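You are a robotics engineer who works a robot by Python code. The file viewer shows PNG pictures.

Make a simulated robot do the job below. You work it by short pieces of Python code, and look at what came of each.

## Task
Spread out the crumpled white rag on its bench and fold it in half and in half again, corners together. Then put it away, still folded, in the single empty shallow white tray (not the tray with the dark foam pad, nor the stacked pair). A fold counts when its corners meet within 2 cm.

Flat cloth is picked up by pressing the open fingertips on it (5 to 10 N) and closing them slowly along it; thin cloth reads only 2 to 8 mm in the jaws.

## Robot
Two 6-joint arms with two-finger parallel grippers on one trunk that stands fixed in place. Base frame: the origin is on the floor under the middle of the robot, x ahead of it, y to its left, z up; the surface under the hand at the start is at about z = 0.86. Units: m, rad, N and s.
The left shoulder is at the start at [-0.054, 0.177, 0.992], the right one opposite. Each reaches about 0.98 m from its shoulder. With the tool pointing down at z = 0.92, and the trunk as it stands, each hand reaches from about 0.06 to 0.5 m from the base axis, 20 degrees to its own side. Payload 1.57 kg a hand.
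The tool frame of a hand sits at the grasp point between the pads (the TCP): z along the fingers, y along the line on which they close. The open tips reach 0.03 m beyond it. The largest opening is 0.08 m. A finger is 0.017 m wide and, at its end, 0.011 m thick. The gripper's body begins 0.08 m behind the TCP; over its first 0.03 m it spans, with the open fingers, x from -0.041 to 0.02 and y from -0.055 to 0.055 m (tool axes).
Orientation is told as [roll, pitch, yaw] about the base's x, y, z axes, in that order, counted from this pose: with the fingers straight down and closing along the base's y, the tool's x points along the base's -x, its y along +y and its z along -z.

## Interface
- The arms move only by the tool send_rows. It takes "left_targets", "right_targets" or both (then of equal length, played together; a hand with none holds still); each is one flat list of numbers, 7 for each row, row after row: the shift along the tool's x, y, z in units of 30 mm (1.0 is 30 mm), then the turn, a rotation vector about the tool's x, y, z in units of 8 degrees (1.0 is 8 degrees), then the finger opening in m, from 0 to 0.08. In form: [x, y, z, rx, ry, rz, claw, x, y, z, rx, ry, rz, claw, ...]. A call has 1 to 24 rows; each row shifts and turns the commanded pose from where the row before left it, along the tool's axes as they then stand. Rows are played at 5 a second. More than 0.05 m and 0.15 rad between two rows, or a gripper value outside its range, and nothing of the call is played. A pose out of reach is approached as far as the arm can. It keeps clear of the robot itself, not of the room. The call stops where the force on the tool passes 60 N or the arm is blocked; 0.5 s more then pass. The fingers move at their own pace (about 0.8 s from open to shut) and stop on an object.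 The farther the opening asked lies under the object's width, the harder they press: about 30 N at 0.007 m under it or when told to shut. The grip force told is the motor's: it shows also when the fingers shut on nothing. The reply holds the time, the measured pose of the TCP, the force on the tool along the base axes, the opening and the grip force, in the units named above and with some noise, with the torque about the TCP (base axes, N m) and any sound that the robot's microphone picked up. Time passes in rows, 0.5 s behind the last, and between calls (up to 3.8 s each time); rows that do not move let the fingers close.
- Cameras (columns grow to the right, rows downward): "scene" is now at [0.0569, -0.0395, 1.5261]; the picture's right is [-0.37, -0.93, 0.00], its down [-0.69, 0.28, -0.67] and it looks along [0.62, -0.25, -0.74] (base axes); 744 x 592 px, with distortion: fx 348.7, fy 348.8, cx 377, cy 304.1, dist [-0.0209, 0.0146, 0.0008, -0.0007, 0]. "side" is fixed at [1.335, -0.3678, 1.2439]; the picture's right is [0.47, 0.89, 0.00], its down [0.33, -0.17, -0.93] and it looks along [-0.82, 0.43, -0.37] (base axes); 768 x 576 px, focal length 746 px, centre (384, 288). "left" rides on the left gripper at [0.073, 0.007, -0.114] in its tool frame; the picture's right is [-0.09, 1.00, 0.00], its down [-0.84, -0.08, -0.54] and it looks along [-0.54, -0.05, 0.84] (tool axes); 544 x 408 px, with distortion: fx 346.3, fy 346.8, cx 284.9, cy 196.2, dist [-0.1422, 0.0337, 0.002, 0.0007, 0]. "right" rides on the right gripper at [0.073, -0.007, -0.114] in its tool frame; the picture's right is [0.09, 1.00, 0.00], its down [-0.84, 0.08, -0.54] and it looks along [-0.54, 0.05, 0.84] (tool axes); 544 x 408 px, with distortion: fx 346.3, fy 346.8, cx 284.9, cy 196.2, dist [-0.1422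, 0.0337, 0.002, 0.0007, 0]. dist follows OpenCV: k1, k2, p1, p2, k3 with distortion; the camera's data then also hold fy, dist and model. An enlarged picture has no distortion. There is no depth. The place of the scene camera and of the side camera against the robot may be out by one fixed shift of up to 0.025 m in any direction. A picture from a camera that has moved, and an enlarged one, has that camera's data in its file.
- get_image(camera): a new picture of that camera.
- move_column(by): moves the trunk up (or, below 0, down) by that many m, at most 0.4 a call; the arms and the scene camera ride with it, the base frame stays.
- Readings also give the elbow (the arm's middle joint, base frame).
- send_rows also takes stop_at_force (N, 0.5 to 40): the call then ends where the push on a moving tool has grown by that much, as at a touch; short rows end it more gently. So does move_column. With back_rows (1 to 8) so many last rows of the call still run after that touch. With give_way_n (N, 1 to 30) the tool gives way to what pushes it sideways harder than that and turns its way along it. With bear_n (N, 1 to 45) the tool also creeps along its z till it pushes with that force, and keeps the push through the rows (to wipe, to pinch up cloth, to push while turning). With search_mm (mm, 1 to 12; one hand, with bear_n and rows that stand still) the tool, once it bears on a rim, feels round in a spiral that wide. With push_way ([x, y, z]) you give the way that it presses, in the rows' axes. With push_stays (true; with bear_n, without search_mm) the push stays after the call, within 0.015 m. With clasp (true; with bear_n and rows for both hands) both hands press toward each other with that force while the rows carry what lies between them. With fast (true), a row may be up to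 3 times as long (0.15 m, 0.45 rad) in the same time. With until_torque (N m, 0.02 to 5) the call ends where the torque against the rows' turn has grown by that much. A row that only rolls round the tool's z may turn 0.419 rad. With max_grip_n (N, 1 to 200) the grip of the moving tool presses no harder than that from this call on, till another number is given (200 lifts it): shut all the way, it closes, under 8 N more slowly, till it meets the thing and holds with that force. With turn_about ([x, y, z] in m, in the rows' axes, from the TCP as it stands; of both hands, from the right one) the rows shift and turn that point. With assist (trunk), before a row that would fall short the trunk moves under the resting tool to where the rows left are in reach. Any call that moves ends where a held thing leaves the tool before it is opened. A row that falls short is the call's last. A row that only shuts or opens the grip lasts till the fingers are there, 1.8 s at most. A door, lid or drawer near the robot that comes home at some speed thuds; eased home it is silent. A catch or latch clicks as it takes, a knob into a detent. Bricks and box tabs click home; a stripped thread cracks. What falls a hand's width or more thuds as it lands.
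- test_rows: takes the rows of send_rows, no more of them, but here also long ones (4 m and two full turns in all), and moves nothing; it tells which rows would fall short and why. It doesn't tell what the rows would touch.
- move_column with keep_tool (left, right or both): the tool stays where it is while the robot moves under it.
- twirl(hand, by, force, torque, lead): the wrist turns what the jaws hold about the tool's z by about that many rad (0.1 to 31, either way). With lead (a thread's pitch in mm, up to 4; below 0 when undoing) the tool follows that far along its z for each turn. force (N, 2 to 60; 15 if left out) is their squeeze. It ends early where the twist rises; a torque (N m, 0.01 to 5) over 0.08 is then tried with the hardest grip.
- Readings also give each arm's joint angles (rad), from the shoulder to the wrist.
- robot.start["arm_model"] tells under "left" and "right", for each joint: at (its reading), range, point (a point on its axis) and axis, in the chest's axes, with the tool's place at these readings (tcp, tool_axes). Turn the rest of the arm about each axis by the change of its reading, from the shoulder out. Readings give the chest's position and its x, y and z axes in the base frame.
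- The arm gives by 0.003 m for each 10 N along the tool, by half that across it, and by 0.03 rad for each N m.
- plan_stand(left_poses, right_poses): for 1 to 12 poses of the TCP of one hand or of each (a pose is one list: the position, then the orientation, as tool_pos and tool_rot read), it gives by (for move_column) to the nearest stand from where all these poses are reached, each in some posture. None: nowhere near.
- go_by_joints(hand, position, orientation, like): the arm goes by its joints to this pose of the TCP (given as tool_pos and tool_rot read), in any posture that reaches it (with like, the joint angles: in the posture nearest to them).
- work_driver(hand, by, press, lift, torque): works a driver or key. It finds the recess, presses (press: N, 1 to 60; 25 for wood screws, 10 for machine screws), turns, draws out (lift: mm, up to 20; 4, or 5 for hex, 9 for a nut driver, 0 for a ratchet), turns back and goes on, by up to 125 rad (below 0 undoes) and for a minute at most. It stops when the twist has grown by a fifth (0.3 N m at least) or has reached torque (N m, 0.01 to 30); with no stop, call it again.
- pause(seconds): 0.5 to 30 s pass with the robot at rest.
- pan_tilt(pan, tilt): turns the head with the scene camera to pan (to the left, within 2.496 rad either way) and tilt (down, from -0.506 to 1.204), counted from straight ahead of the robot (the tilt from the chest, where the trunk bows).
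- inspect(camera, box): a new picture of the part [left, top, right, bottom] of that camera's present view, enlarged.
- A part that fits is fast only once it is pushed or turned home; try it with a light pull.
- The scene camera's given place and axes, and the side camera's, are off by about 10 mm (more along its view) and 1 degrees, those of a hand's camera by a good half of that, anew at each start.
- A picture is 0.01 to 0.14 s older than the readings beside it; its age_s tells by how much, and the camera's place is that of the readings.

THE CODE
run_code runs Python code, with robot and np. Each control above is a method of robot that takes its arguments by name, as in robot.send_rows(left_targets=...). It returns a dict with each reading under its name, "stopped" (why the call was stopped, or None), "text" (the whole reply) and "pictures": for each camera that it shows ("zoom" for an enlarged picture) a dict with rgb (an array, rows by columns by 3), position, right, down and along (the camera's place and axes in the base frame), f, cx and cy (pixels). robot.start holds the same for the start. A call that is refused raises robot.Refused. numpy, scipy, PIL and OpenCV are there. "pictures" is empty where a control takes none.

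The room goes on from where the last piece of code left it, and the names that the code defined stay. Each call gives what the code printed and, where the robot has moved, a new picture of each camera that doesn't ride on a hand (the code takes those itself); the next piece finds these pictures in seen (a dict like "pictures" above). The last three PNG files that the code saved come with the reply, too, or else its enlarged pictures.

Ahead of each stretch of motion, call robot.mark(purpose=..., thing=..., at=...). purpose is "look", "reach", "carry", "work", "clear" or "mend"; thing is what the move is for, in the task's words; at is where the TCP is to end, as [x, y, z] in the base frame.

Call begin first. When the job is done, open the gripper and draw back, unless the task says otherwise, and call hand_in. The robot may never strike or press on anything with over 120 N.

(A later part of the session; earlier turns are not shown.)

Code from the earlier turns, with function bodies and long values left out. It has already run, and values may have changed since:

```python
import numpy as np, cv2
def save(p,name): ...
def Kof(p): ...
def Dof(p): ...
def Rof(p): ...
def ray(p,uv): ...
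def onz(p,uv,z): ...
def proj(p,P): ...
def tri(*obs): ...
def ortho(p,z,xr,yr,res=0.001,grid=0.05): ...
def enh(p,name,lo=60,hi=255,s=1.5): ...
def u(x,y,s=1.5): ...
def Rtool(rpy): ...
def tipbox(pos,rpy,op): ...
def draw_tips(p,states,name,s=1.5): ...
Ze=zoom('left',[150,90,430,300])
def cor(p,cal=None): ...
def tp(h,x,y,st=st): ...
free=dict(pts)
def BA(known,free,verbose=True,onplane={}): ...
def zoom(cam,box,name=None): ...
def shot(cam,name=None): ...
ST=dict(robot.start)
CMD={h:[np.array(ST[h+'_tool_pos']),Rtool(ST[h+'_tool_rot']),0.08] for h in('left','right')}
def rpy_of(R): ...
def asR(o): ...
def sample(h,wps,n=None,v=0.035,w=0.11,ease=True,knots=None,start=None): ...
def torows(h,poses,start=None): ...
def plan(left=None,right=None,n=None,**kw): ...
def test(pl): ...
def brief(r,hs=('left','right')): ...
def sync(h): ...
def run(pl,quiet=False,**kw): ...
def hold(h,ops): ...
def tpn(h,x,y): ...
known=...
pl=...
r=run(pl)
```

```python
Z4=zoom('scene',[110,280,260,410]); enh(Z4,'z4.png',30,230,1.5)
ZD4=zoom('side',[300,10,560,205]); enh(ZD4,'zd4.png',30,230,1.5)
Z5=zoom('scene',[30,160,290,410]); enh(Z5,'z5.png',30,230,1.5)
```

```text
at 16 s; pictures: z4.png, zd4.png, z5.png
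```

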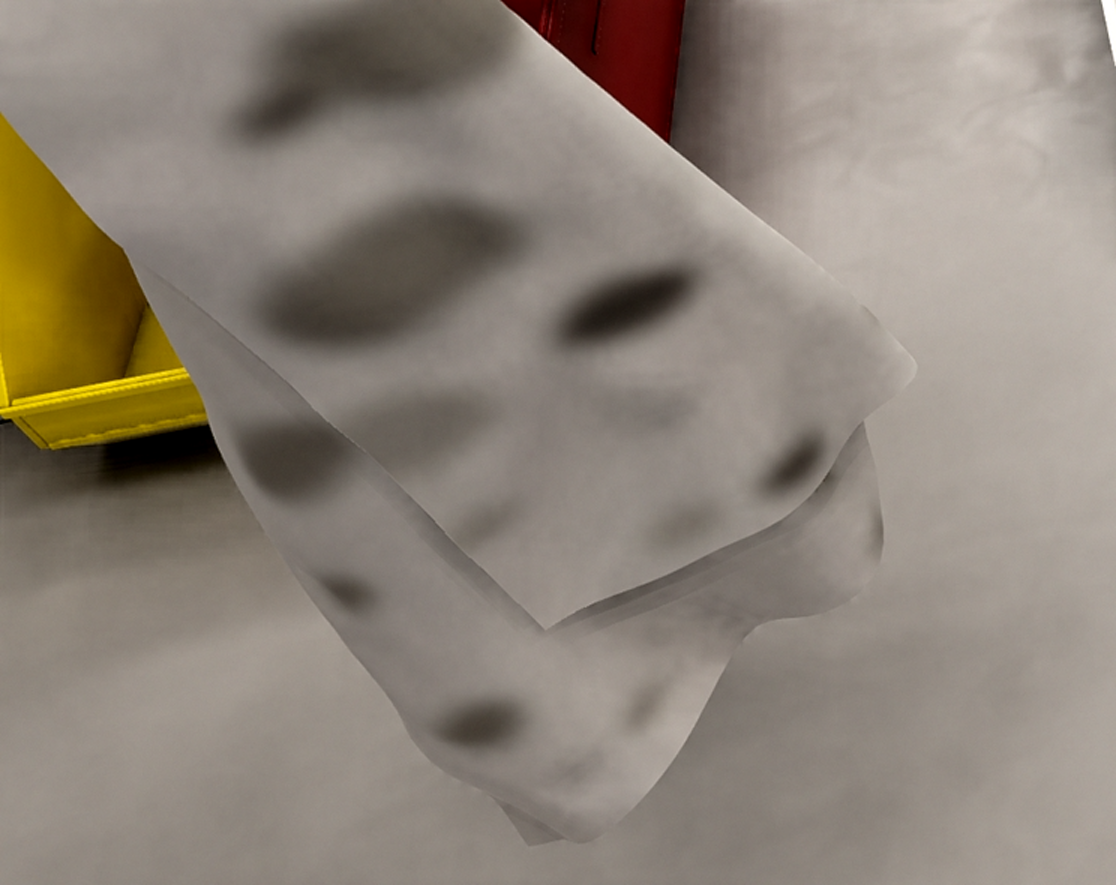

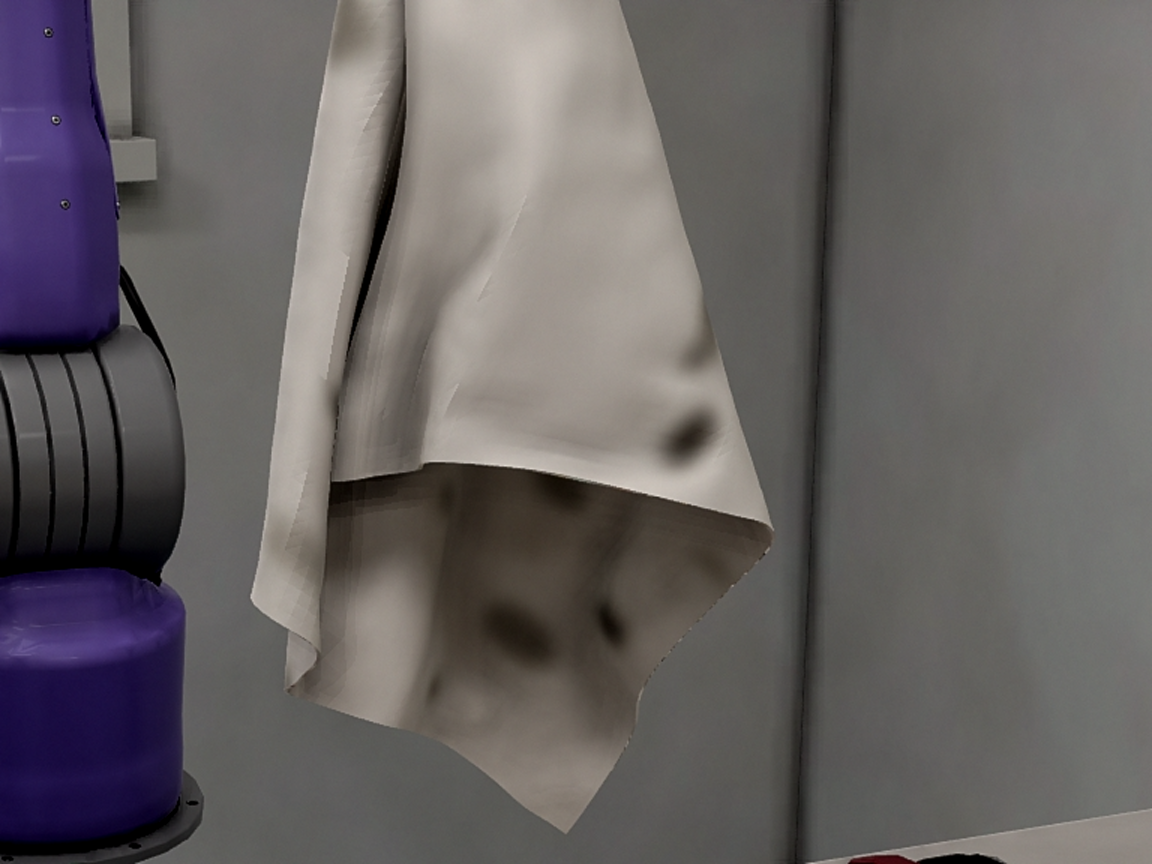

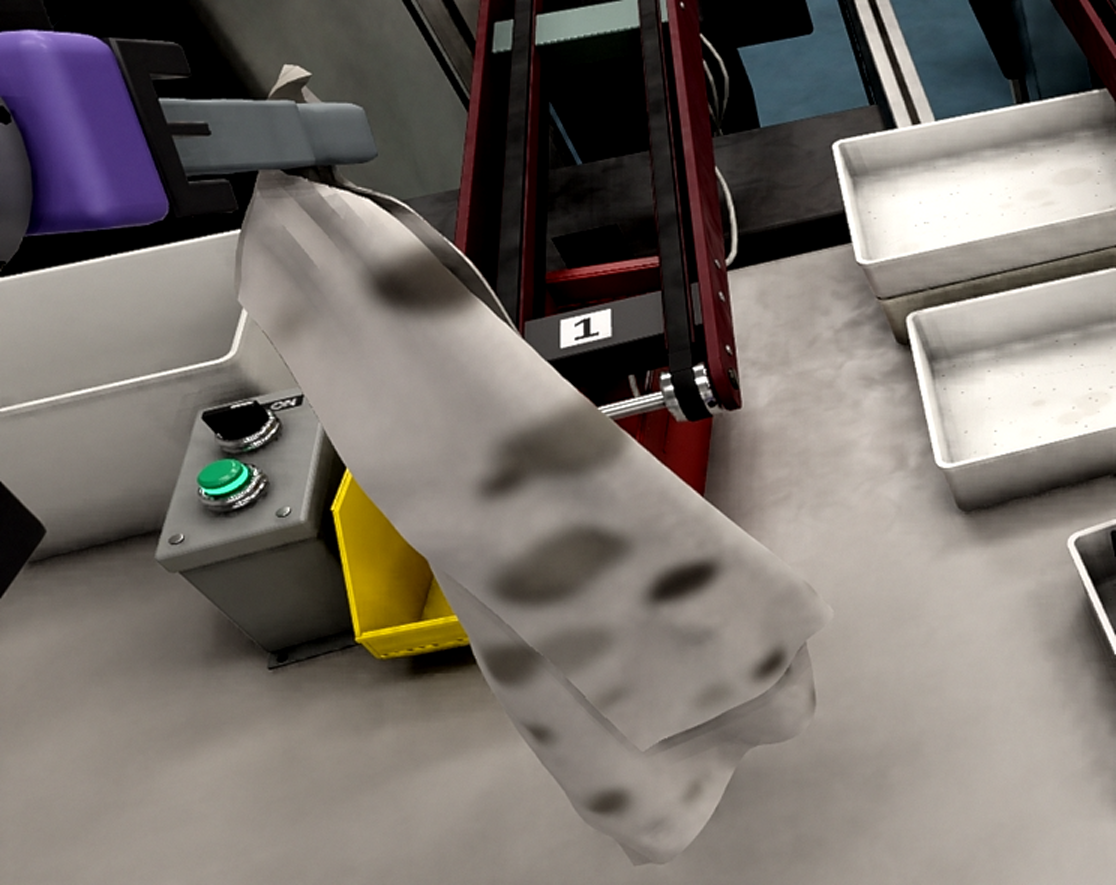

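```python
G=np.array(ST['left_tool_pos'])+Rtool(ST['left_tool_rot'])@np.array([0,0,0.018]); print('grip',G)
def T(*o):
    X,e=tri(*[(cor(p),uv) for p,uv in o]); return X,e
for nm,o in {'D':[(Z4,u(528,846)),(ZD4,u(567,832))],'fold1':[(Z4,u(915,368)),(ZD4,u(318,655))],'fold1b':[(Z4,u(915,368)),(ZD4,u(252,598))],'fold2':[(Z4,u(880,560)),(ZD4,u(290,692))],
 'spot':[(Z4,u(480,722)),(ZD4,u(610,622))],'spot2':[(Z4,u(290,458)),(ZD4,u(560,487))],'spot3':[(Z4,u(480,722)),(ZD4,u(518,633))],'spot4':[(Z4,u(345,592)),(ZD4,u(610,622))]}.items():
    X,e=T(*o); print(nm,X.round(3),e,np.linalg.norm(X-G).round(3))
for z in np.arange(0.98,1.1,0.01):
    X=onz(cor(Z4),u(546,630),z); print(X.round(3),np.linalg.norm(X-G).round(3),(proj(cor(ZD4),X)*1.5).round())
```

```text
grip [0.49287415 0.10773673 1.31212192]
D [0.447 0.16  0.944] [array([2.8, 0.6]), array([ 1.5, -1. ])] 0.374
fold1 [0.5   0.038 1.023] [array([-11.4,  -2.6]), array([-9. ,  4.6])] 0.297
fold1b [0.481 0.031 1.039] [array([1.5, 0.4]), array([ 0.9, -0.5])] 0.284
fold2 [0.456 0.054 1.003] [array([-1.2, -0.2]), array([-1. ,  0.5])] 0.315
spot [0.452 0.159 1.007] [array([-36.1,  -9.8]), array([-21.4,  14.6])] 0.312
spot2 [0.474 0.149 1.068] [array([38.9, 13.3]), array([ 20.6, -17.5])] 0.248
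spot3 [0.44  0.145 1.01 ] [array([2.9, 0.7]), array([ 1.5, -1. ])] 0.309
spot4 [0.475 0.163 1.022] [array([21.9,  6.5]), array([12.3, -9.5])] 0.296
[0.486 0.141 0.98 ] 0.334 [583. 756.]
[0.478 0.138 0.99 ] 0.324 [560. 720.]
[0.469 0.134 1.   ] 0.314 [537. 684.]
[0.461 0.13  1.01 ] 0.305 [514. 649.]
[0.453 0.126 1.02 ] 0.295 [491. 613.]
[0.445 0.123 1.03 ] 0.287 [469. 578.]
[0.437 0.119 1.04 ] 0.278 [446. 542.]
[0.429 0.115 1.05 ] 0.27 [423. 507.]
[0.42  0.112 1.06 ] 0.262 [401. 472.]
[0.412 0.108 1.07 ] 0.255 [378. 437.]
[0.404 0.104 1.08 ] 0.249 [356. 401.]
[0.396 0.101 1.09 ] 0.242 [333. 366.]
[0.388 0.097 1.1  ] 0.237 [311. 332.]
at 16 s; pictures: none, as the robot has not moved
```

```python
for lp,lo in [([0.47,0.19,1.31],[0,-1.0,1.5]),([0.47,0.19,1.30],[0,-0.75,1.5]),([0.45,0.19,1.29],[0,-0.5,1.5])]:
    pl=plan(left=[(lp,lo,0.0)],right=[([0.40,-0.08,1.13],[0,-0.4,0.25],0.06),([0.365,0.055,1.11],[0,-0.85,0.49],0.05)],w=0.10)
    print(len(pl['left']),test(pl))
    pl={'left':pl['left'][::2]+[pl['left'][-1]]*1,'right':pl['right'][::2]+[(np.array([0.48,0.13,1.05]),Rtool([0,-0.85,0.49]),0.05)]}
    print('  ',test(pl))
```

```text
20 every row is in reach
   every row is in reach
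20 every row is in reach
   every row is in reach
20 every row is in reach
   every row is in reach
at 16 s; pictures: scene, side
```

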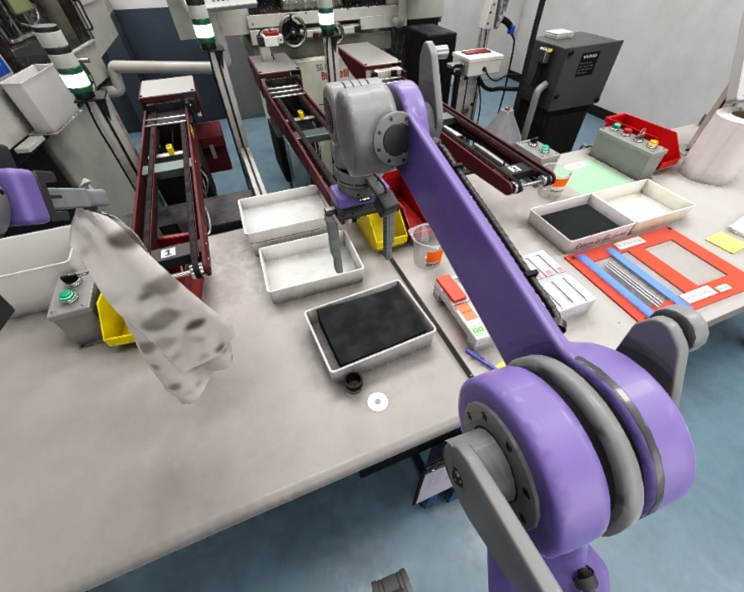

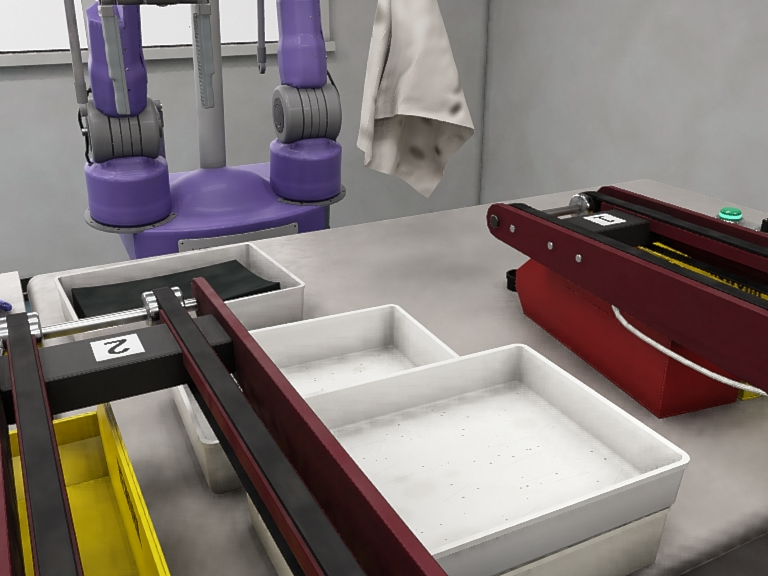

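```python
pl=plan(left=[([0.47,0.19,1.305],[0,-0.9,1.5],0.0)],right=[([0.40,-0.08,1.13],[0,-0.4,0.25],0.06),([0.365,0.055,1.11],[0,-0.85,0.49],0.05)],w=0.10)
robot.mark(purpose='reach',thing='second corner of the hanging rag',at=[0.48,0.13,1.05])
r=run(pl)
R4=shot('right','r4.png')
```

```text
t 21.0 stopped None
  left [0.468, 0.1897, 1.3056] [-0.002, -0.906, 1.506] F [-0.2, -0.1, -1.1] open 0.003 grip 23.1
  right [0.3659, 0.0545, 1.1099] [-0.004, -0.85, 0.493] F [-0.1, 0.2, -0.6] open 0.0499 grip 0.1
at 21 s; pictures: scene, side, r4.png
```

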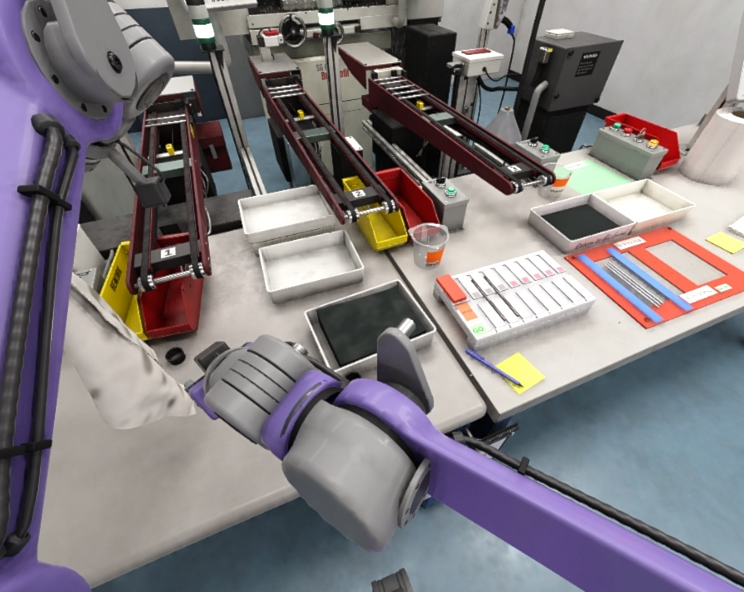

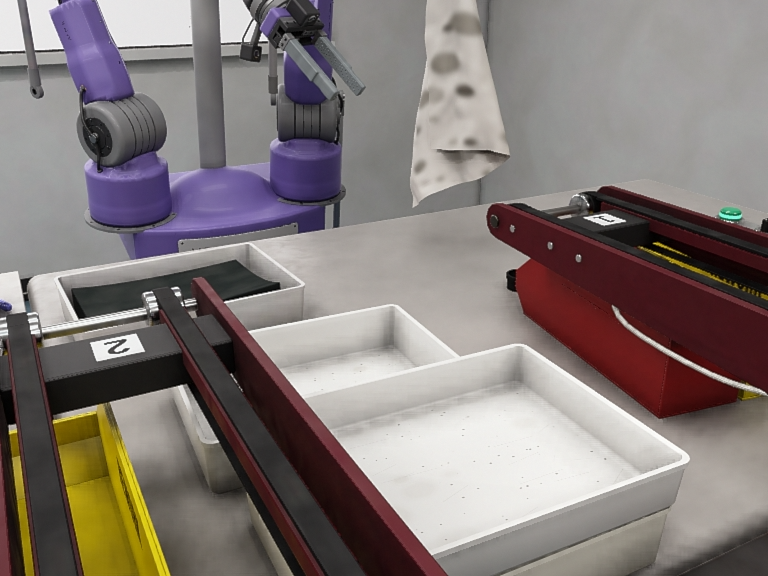

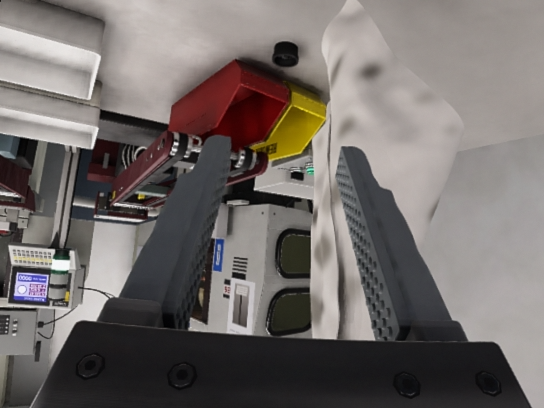

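```python
ZR5=zoom('right',[240,20,440,200]); enh(ZR5,'zr5.png',20,230,2)
ZD5=zoom('side',[360,60,560,215]); enh(ZD5,'zd5.png',30,230,1.5)
Z6=zoom('scene',[60,310,220,440]); enh(Z6,'z6.png',30,255,1.5)
```

```text
at 24 s; pictures: zr5.png, zd5.png, z6.png
```

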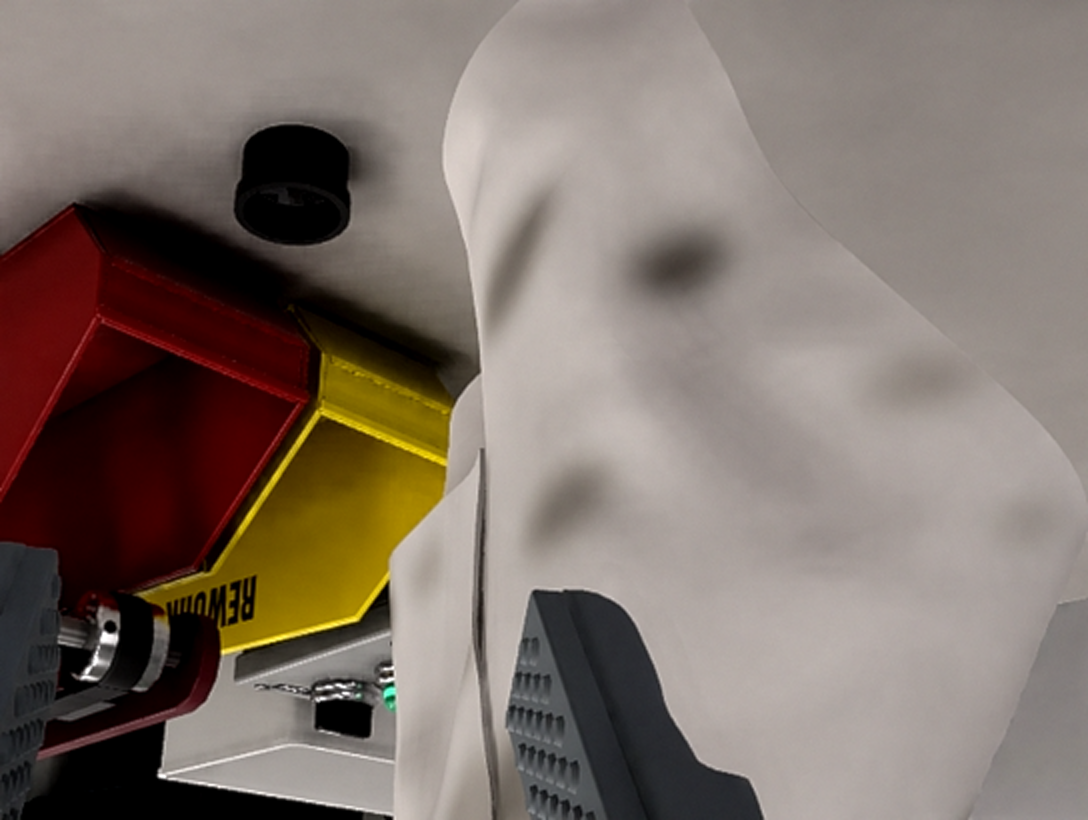

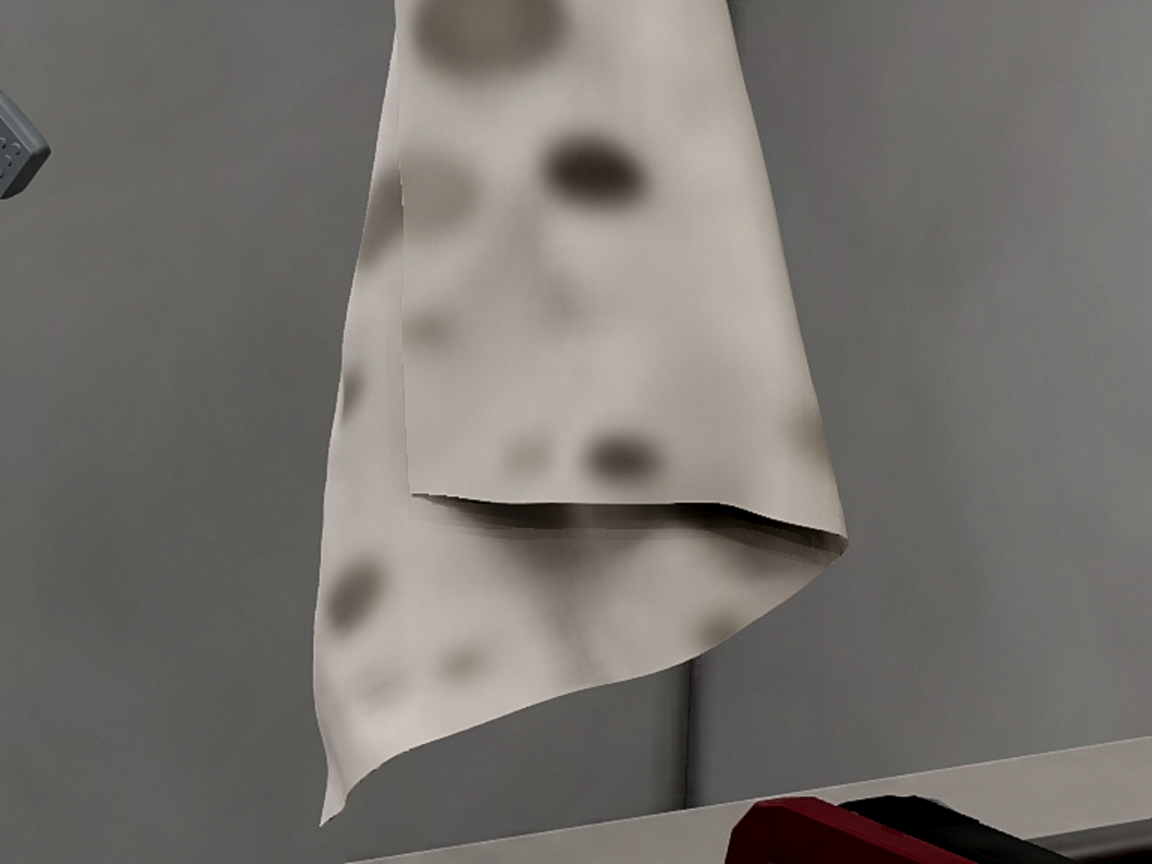

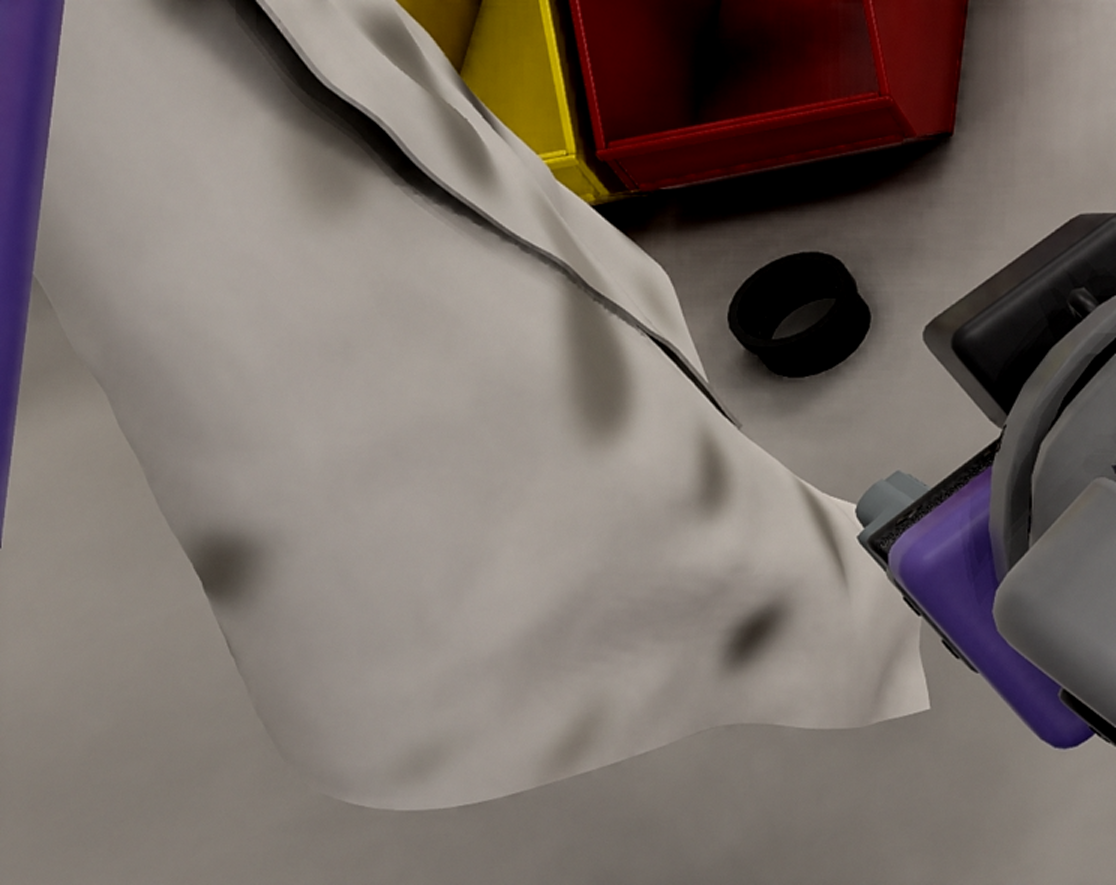

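```python
ZR5=zoom('right',[240,0,440,180]); enh(ZR5,'zr5.png',20,230,2)
ZD5=zoom('side',[360,60,560,215]); enh(ZD5,'zd5.png',30,230,1.5)
Z6=zoom('scene',[60,310,220,440]); enh(Z6,'z6.png',30,255,1.5)
print(robot.get_image(camera='side')['text'][:200])
```

```text
taken
at 24 s; pictures: zr5.png, zd5.png, z6.png
```

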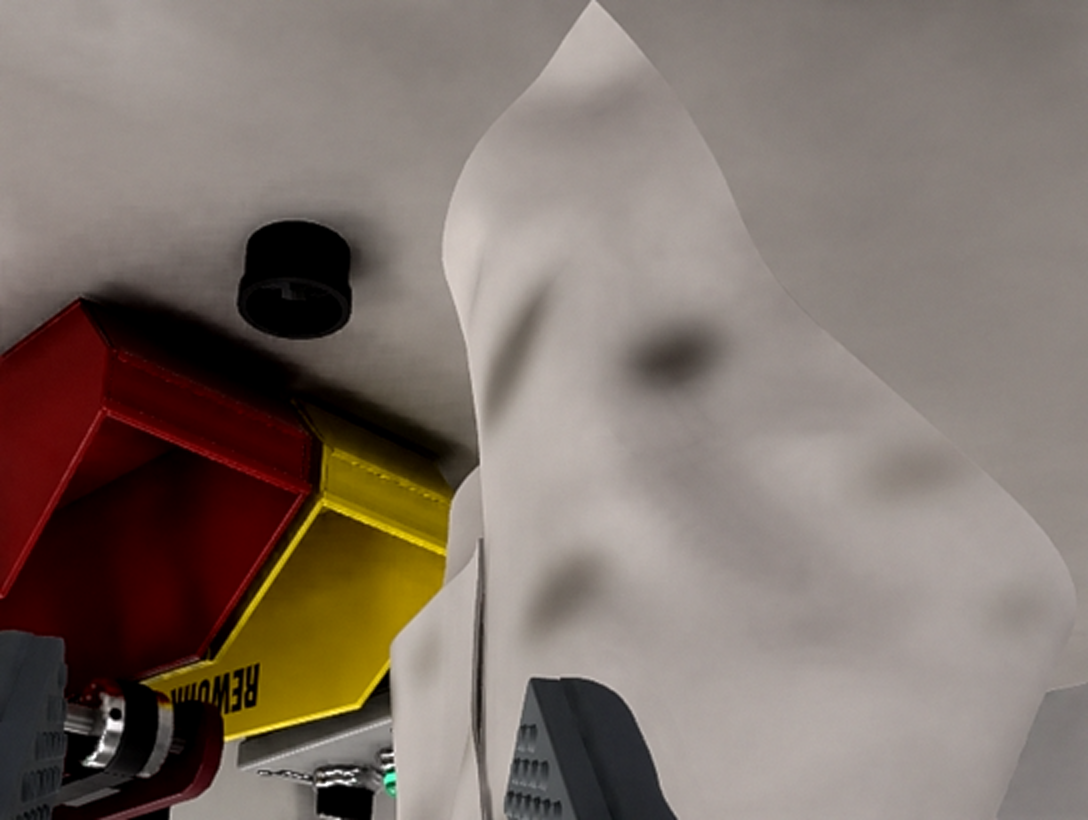

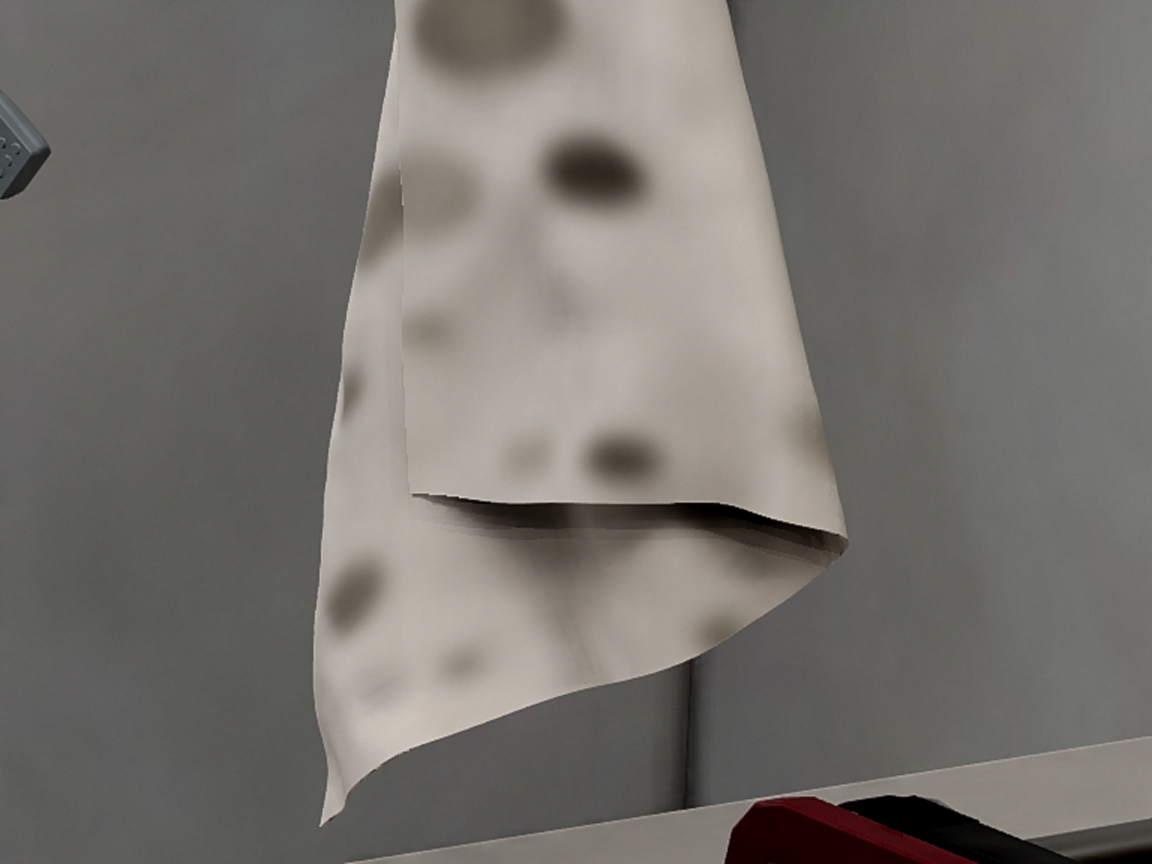

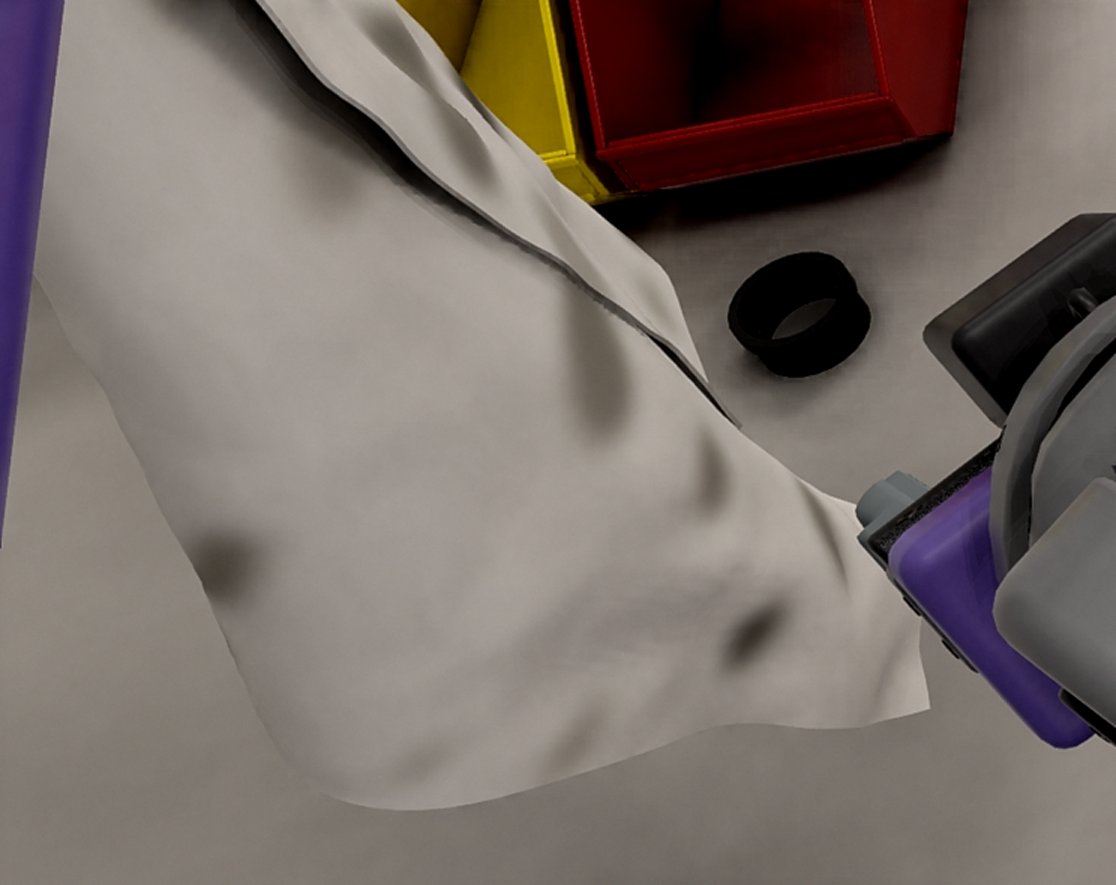

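```python
G=np.array(ST['left_tool_pos'])+Rtool(ST['left_tool_rot'])@np.array([0,0,0.018]); print('grip',G)
free['C2']=[(ZR5,u(481,539,2)),(ZD5,u(410,493)),(Z6,u(742,428))]
free['D2']=[(ZR5,u(595,0,2)),(ZD5,u(321,826)),(Z6,u(930,709))]
free['s1']=[(ZR5,u(520,345,2)),(ZD5,u(354,596)),(Z6,u(826,535))]
free['s2']=[(ZR5,u(567,590,2)),(ZD5,u(349,392)),(Z6,u(710,472))]
free['ring']=[(ZR5,u(295,307,2)),(Z6,u(793,302)),(Ze,u(728,492,2))]
free['redNR']+=[(ZR5,u(80,298,2)),(Z6,u(951,134))]
P=BA(known,free)
for k in ['C2','D2','s1','s2','ring','redNR']: print(k,P[k].round(4),np.linalg.norm(P[k]-G).round(3))
for nm,o in {'s3':[(ZR5,u(672,356,2)),(Z6,u(752,633))],'flapspot':[(ZR5,u(428,655,2)),(ZD5,u(622,460))],'flapspot2':[(ZR5,u(428,655,2)),(ZD5,u(530,455))],'bend':[(ZR5,u(392,642,2)),(ZD5,u(718,503))],'bendsc':[(Z6,u(665,270)),(ZD5,u(718,503))],'fold':[(ZR5,u(476,468,2)),(ZD5,u(848,545))],'fold':[(ZR5,u(455,490,2)),(ZD5,u(848,545))]}.items():
    X,e=T(*o); print(nm,X.round(3),e,np.linalg.norm(X-G).round(3))
```

```text
grip [0.46895323 0.20383468 1.29449584]
scene [ 0.0139  0.0084  0.0151 -0.0051 -0.0007 -0.0117]
side [-0.0054  0.0142 -0.0131  0.011   0.0047 -0.0012]
left [ 0.0014 -0.0027 -0.007   0.0079  0.0134 -0.0031]
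right [-0.0001  0.0018 -0.0015 -0.0006 -0.0035  0.0009]
left [ 0.3 -0.5 -1.4  0.8  1.3 -0.3]
known scene [ 0.8 -1.5]
known scene [-1.8  1. ]
known scene [ 1.6 -0.3]
known side [1.5 0.1]
F left [0.2 1.4]
K left [ 0.1 -1.4]
foamNL right [-0.1  1.2]
foamNL left [-0.5 -1.3]
foamFL scene [-1.2  0. ]
trayNL left [-1.3 -1.7]
C2 [0.463  0.1513 1.0195] 0.28
D2 [0.4309 0.1456 0.9263] 0.375
s1 [0.4465 0.1448 0.9899] 0.311
s2 [0.4356 0.1494 1.0397] 0.263
ring [0.6207 0.1935 0.8823] 0.439
redNR [0.6916 0.1483 0.863 ] 0.489
s3 [0.42  0.158 0.998] [array([ 0.4, -0.3]), array([ 0.3, -0.4])] 0.304
flapspot [0.513 0.178 1.03 ] [array([2.2, 8.7]), array([-5. , 10.9])] 0.27
flapspot2 [0.497 0.165 1.033] [array([0.1, 0.6]), array([-0.5,  0.8])] 0.266
bend [0.54  0.187 1.021] [array([ 3.4, 13.3]), array([-8.7, 18. ])] 0.283
bendsc [0.533 0.183 1.018] [array([-36.3, -13.5]), array([-29.7,  23.6])] 0.284
fold [0.542 0.213 0.992] [array([12.4, 48.2]), array([-37.4,  62.8])] 0.311
at 24 s; pictures: none, as the robot has not moved
```

```python
C=P['C2'].copy(); yw=0.42
dv=np.array([np.cos(yw),np.sin(yw),0]); nv=np.array([-np.sin(yw),np.cos(yw),0])
def sm(s,m,z): 
    p=C+s*dv+m*nv; p[2]=z; return p
o=[0,-1.1,yw]
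pa=sample('right',[(sm(-0.06,-0.064,1.035),o,0.08),(sm(-0.016,-0.06,1.005),o,0.08)],n=7)
pb=sample('right',[(sm(-0.012,-0.005,1.005),o,0.08)],n=6,start=list(pa[-1]))
pl={'right':pa+pb}
print(test(pl))
r=run(pl)
R5=shot('right','r5.png')
```

```text
every row is in reach
t 26.5 stopped None
  right [0.4545, 0.1424, 1.0058] [0.005, -1.096, 0.416] F [0.0, 0.2, 0.0] open 0.0801 grip 0.1
at 27 s; pictures: scene, side, r5.png
```

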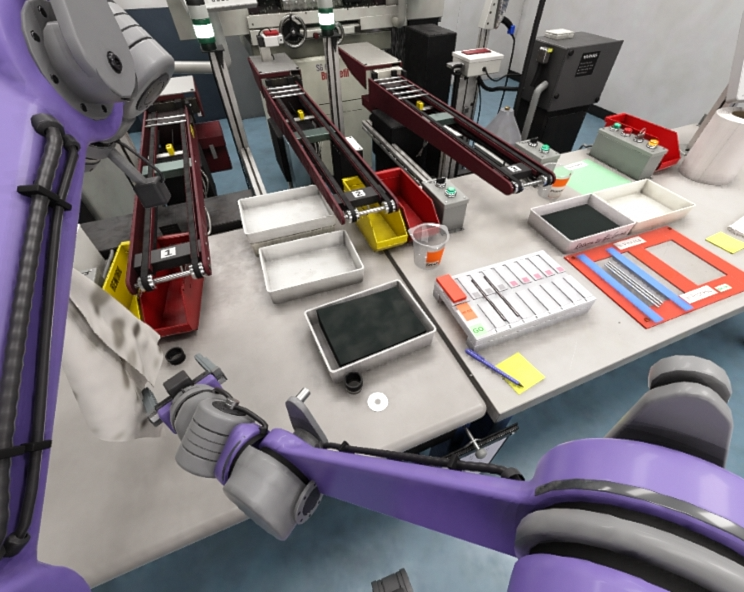

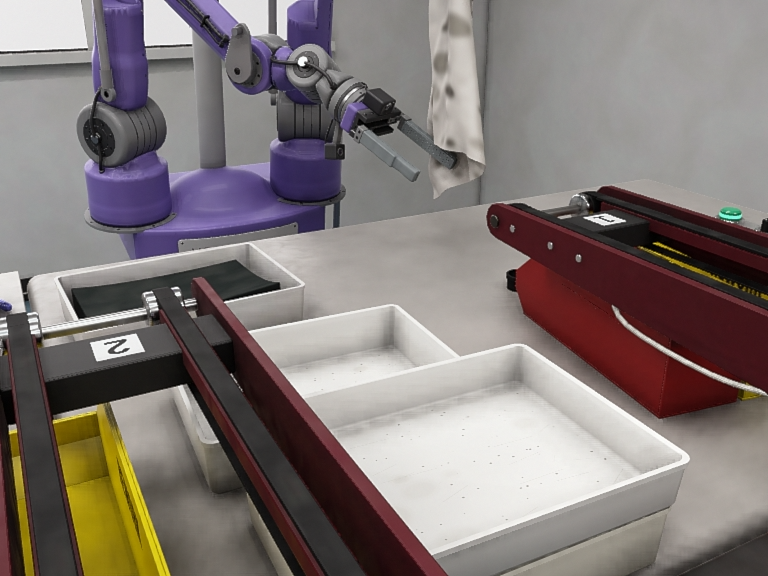

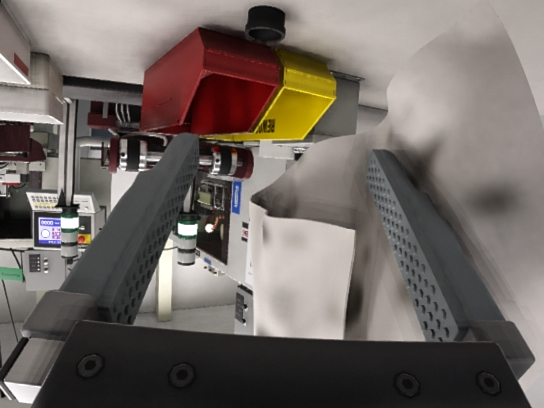

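```python
ZR6=zoom('right',[140,90,440,320]); enh(ZR6,'zr6.png',10,230,2)
ZD6=zoom('side',[360,60,560,215]); enh(ZD6,'zd6.png',30,230,1.5)
```

```text
at 28 s; pictures: zr6.png, zd6.png
```

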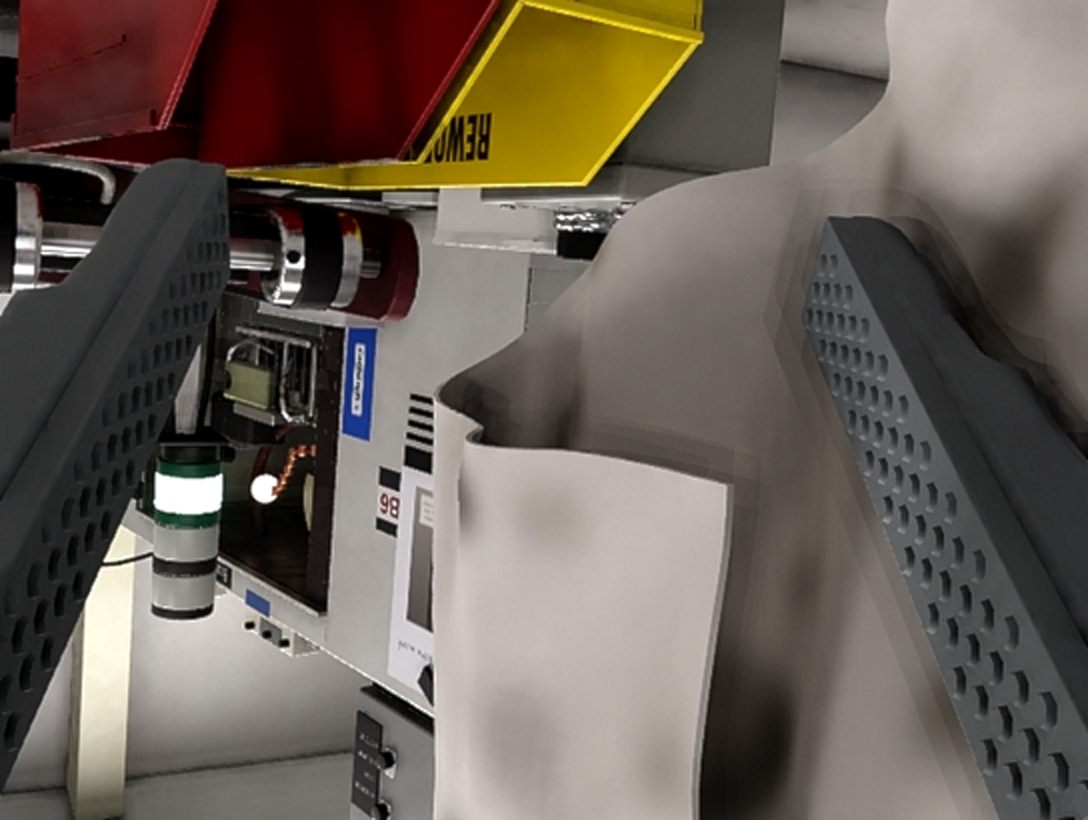

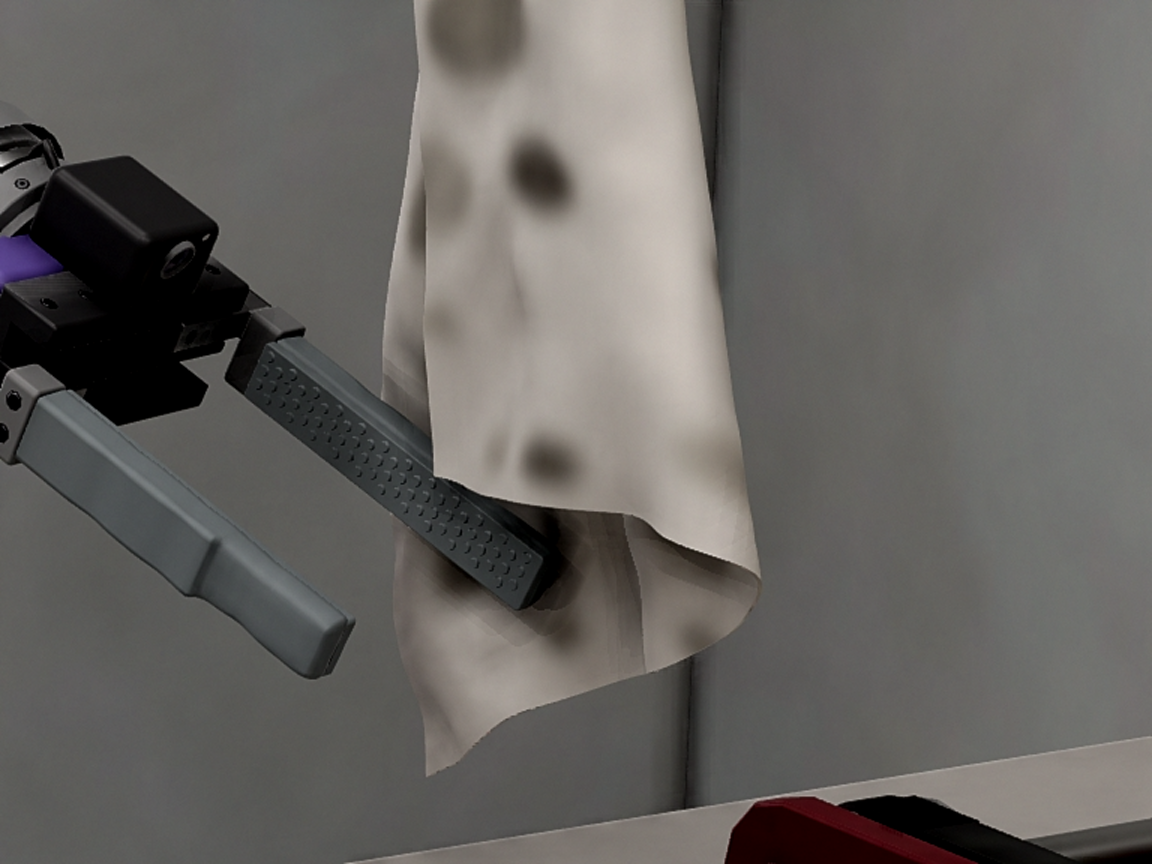

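```python
def intool(h,X): return Rtool(ST[h+'_tool_rot']).T@(X-np.array(ST[h+'_tool_pos']))
for nm,o in {'C':[(ZR6,u(730,485,2)),(ZD6,u(434,476))],'sp':[(ZR6,u(545,510,2)),(ZD6,u(497,455))],'sp2':[(ZR6,u(465,500,2)),(ZD6,u(550,462))],'hem':[(ZR6,u(665,755,2)),(ZD6,u(438,322))]}.items():
    X,e=T(*o); print(nm,X.round(4),e,intool('right',X).round(4))
```

```text
C [0.4484 0.1671 1.0191] [array([0.1, 0.8]), array([-0.1,  0.6])] [-0.0138  0.0251 -0.002 ]
sp [0.4857 0.1623 1.0309] [array([0.1, 2.4]), array([0., 2.])] [-0.0391  0.0055  0.0211]
sp2 [0.5115 0.1609 1.0345] [array([0.1, 0.6]), array([-0.1,  0.6])] [-0.0528 -0.0063  0.0399]
hem [0.4534 0.1649 1.057 ] [array([-0.7,  7.8]), array([1.5, 5. ])] [-0.0492  0.0211 -0.0161]
at 28 s; pictures: none, as the robot has not moved
```

```python
tip=np.array([0.474,0.166,1.031]); Rr=Rtool([0,-1.1,0.38]); tcp=tip-0.03*Rr[:,2]
print(tcp,intool('right',tcp))
p0=CMD['right'][0]
pa=sample('right',[(p0*0.5+tcp*0.5,[0,-1.1,0.40],0.066),(tcp,Rr,0.05)],n=4)
pl={'right':pa+[(tcp+0.003*nv,Rr,0.03),(tcp+0.003*nv,Rr,0.012),(tcp+0.003*nv,Rr,0.0),(tcp+0.003*nv,Rr,0.0)]}
r=run(pl)
ZR7=zoom('right',[140,90,440,320]); enh(ZR7,'zr7.png',10,230,2)
ZD7=zoom('side',[360,60,560,215]); enh(ZD7,'zd7.png',30,230,1.5)
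```

```text
[0.44917102 0.15608299 1.04460788] [-0.03481456  0.01475508 -0.01708531]
t 30.4 stopped None
  right [0.4476, 0.1591, 1.0434] [-0.001, -1.099, 0.374] F [-0.7, 1.3, 0.2] open 0.0017 grip 29.7
at 31 s; pictures: scene, side, zr7.png, zd7.png
```

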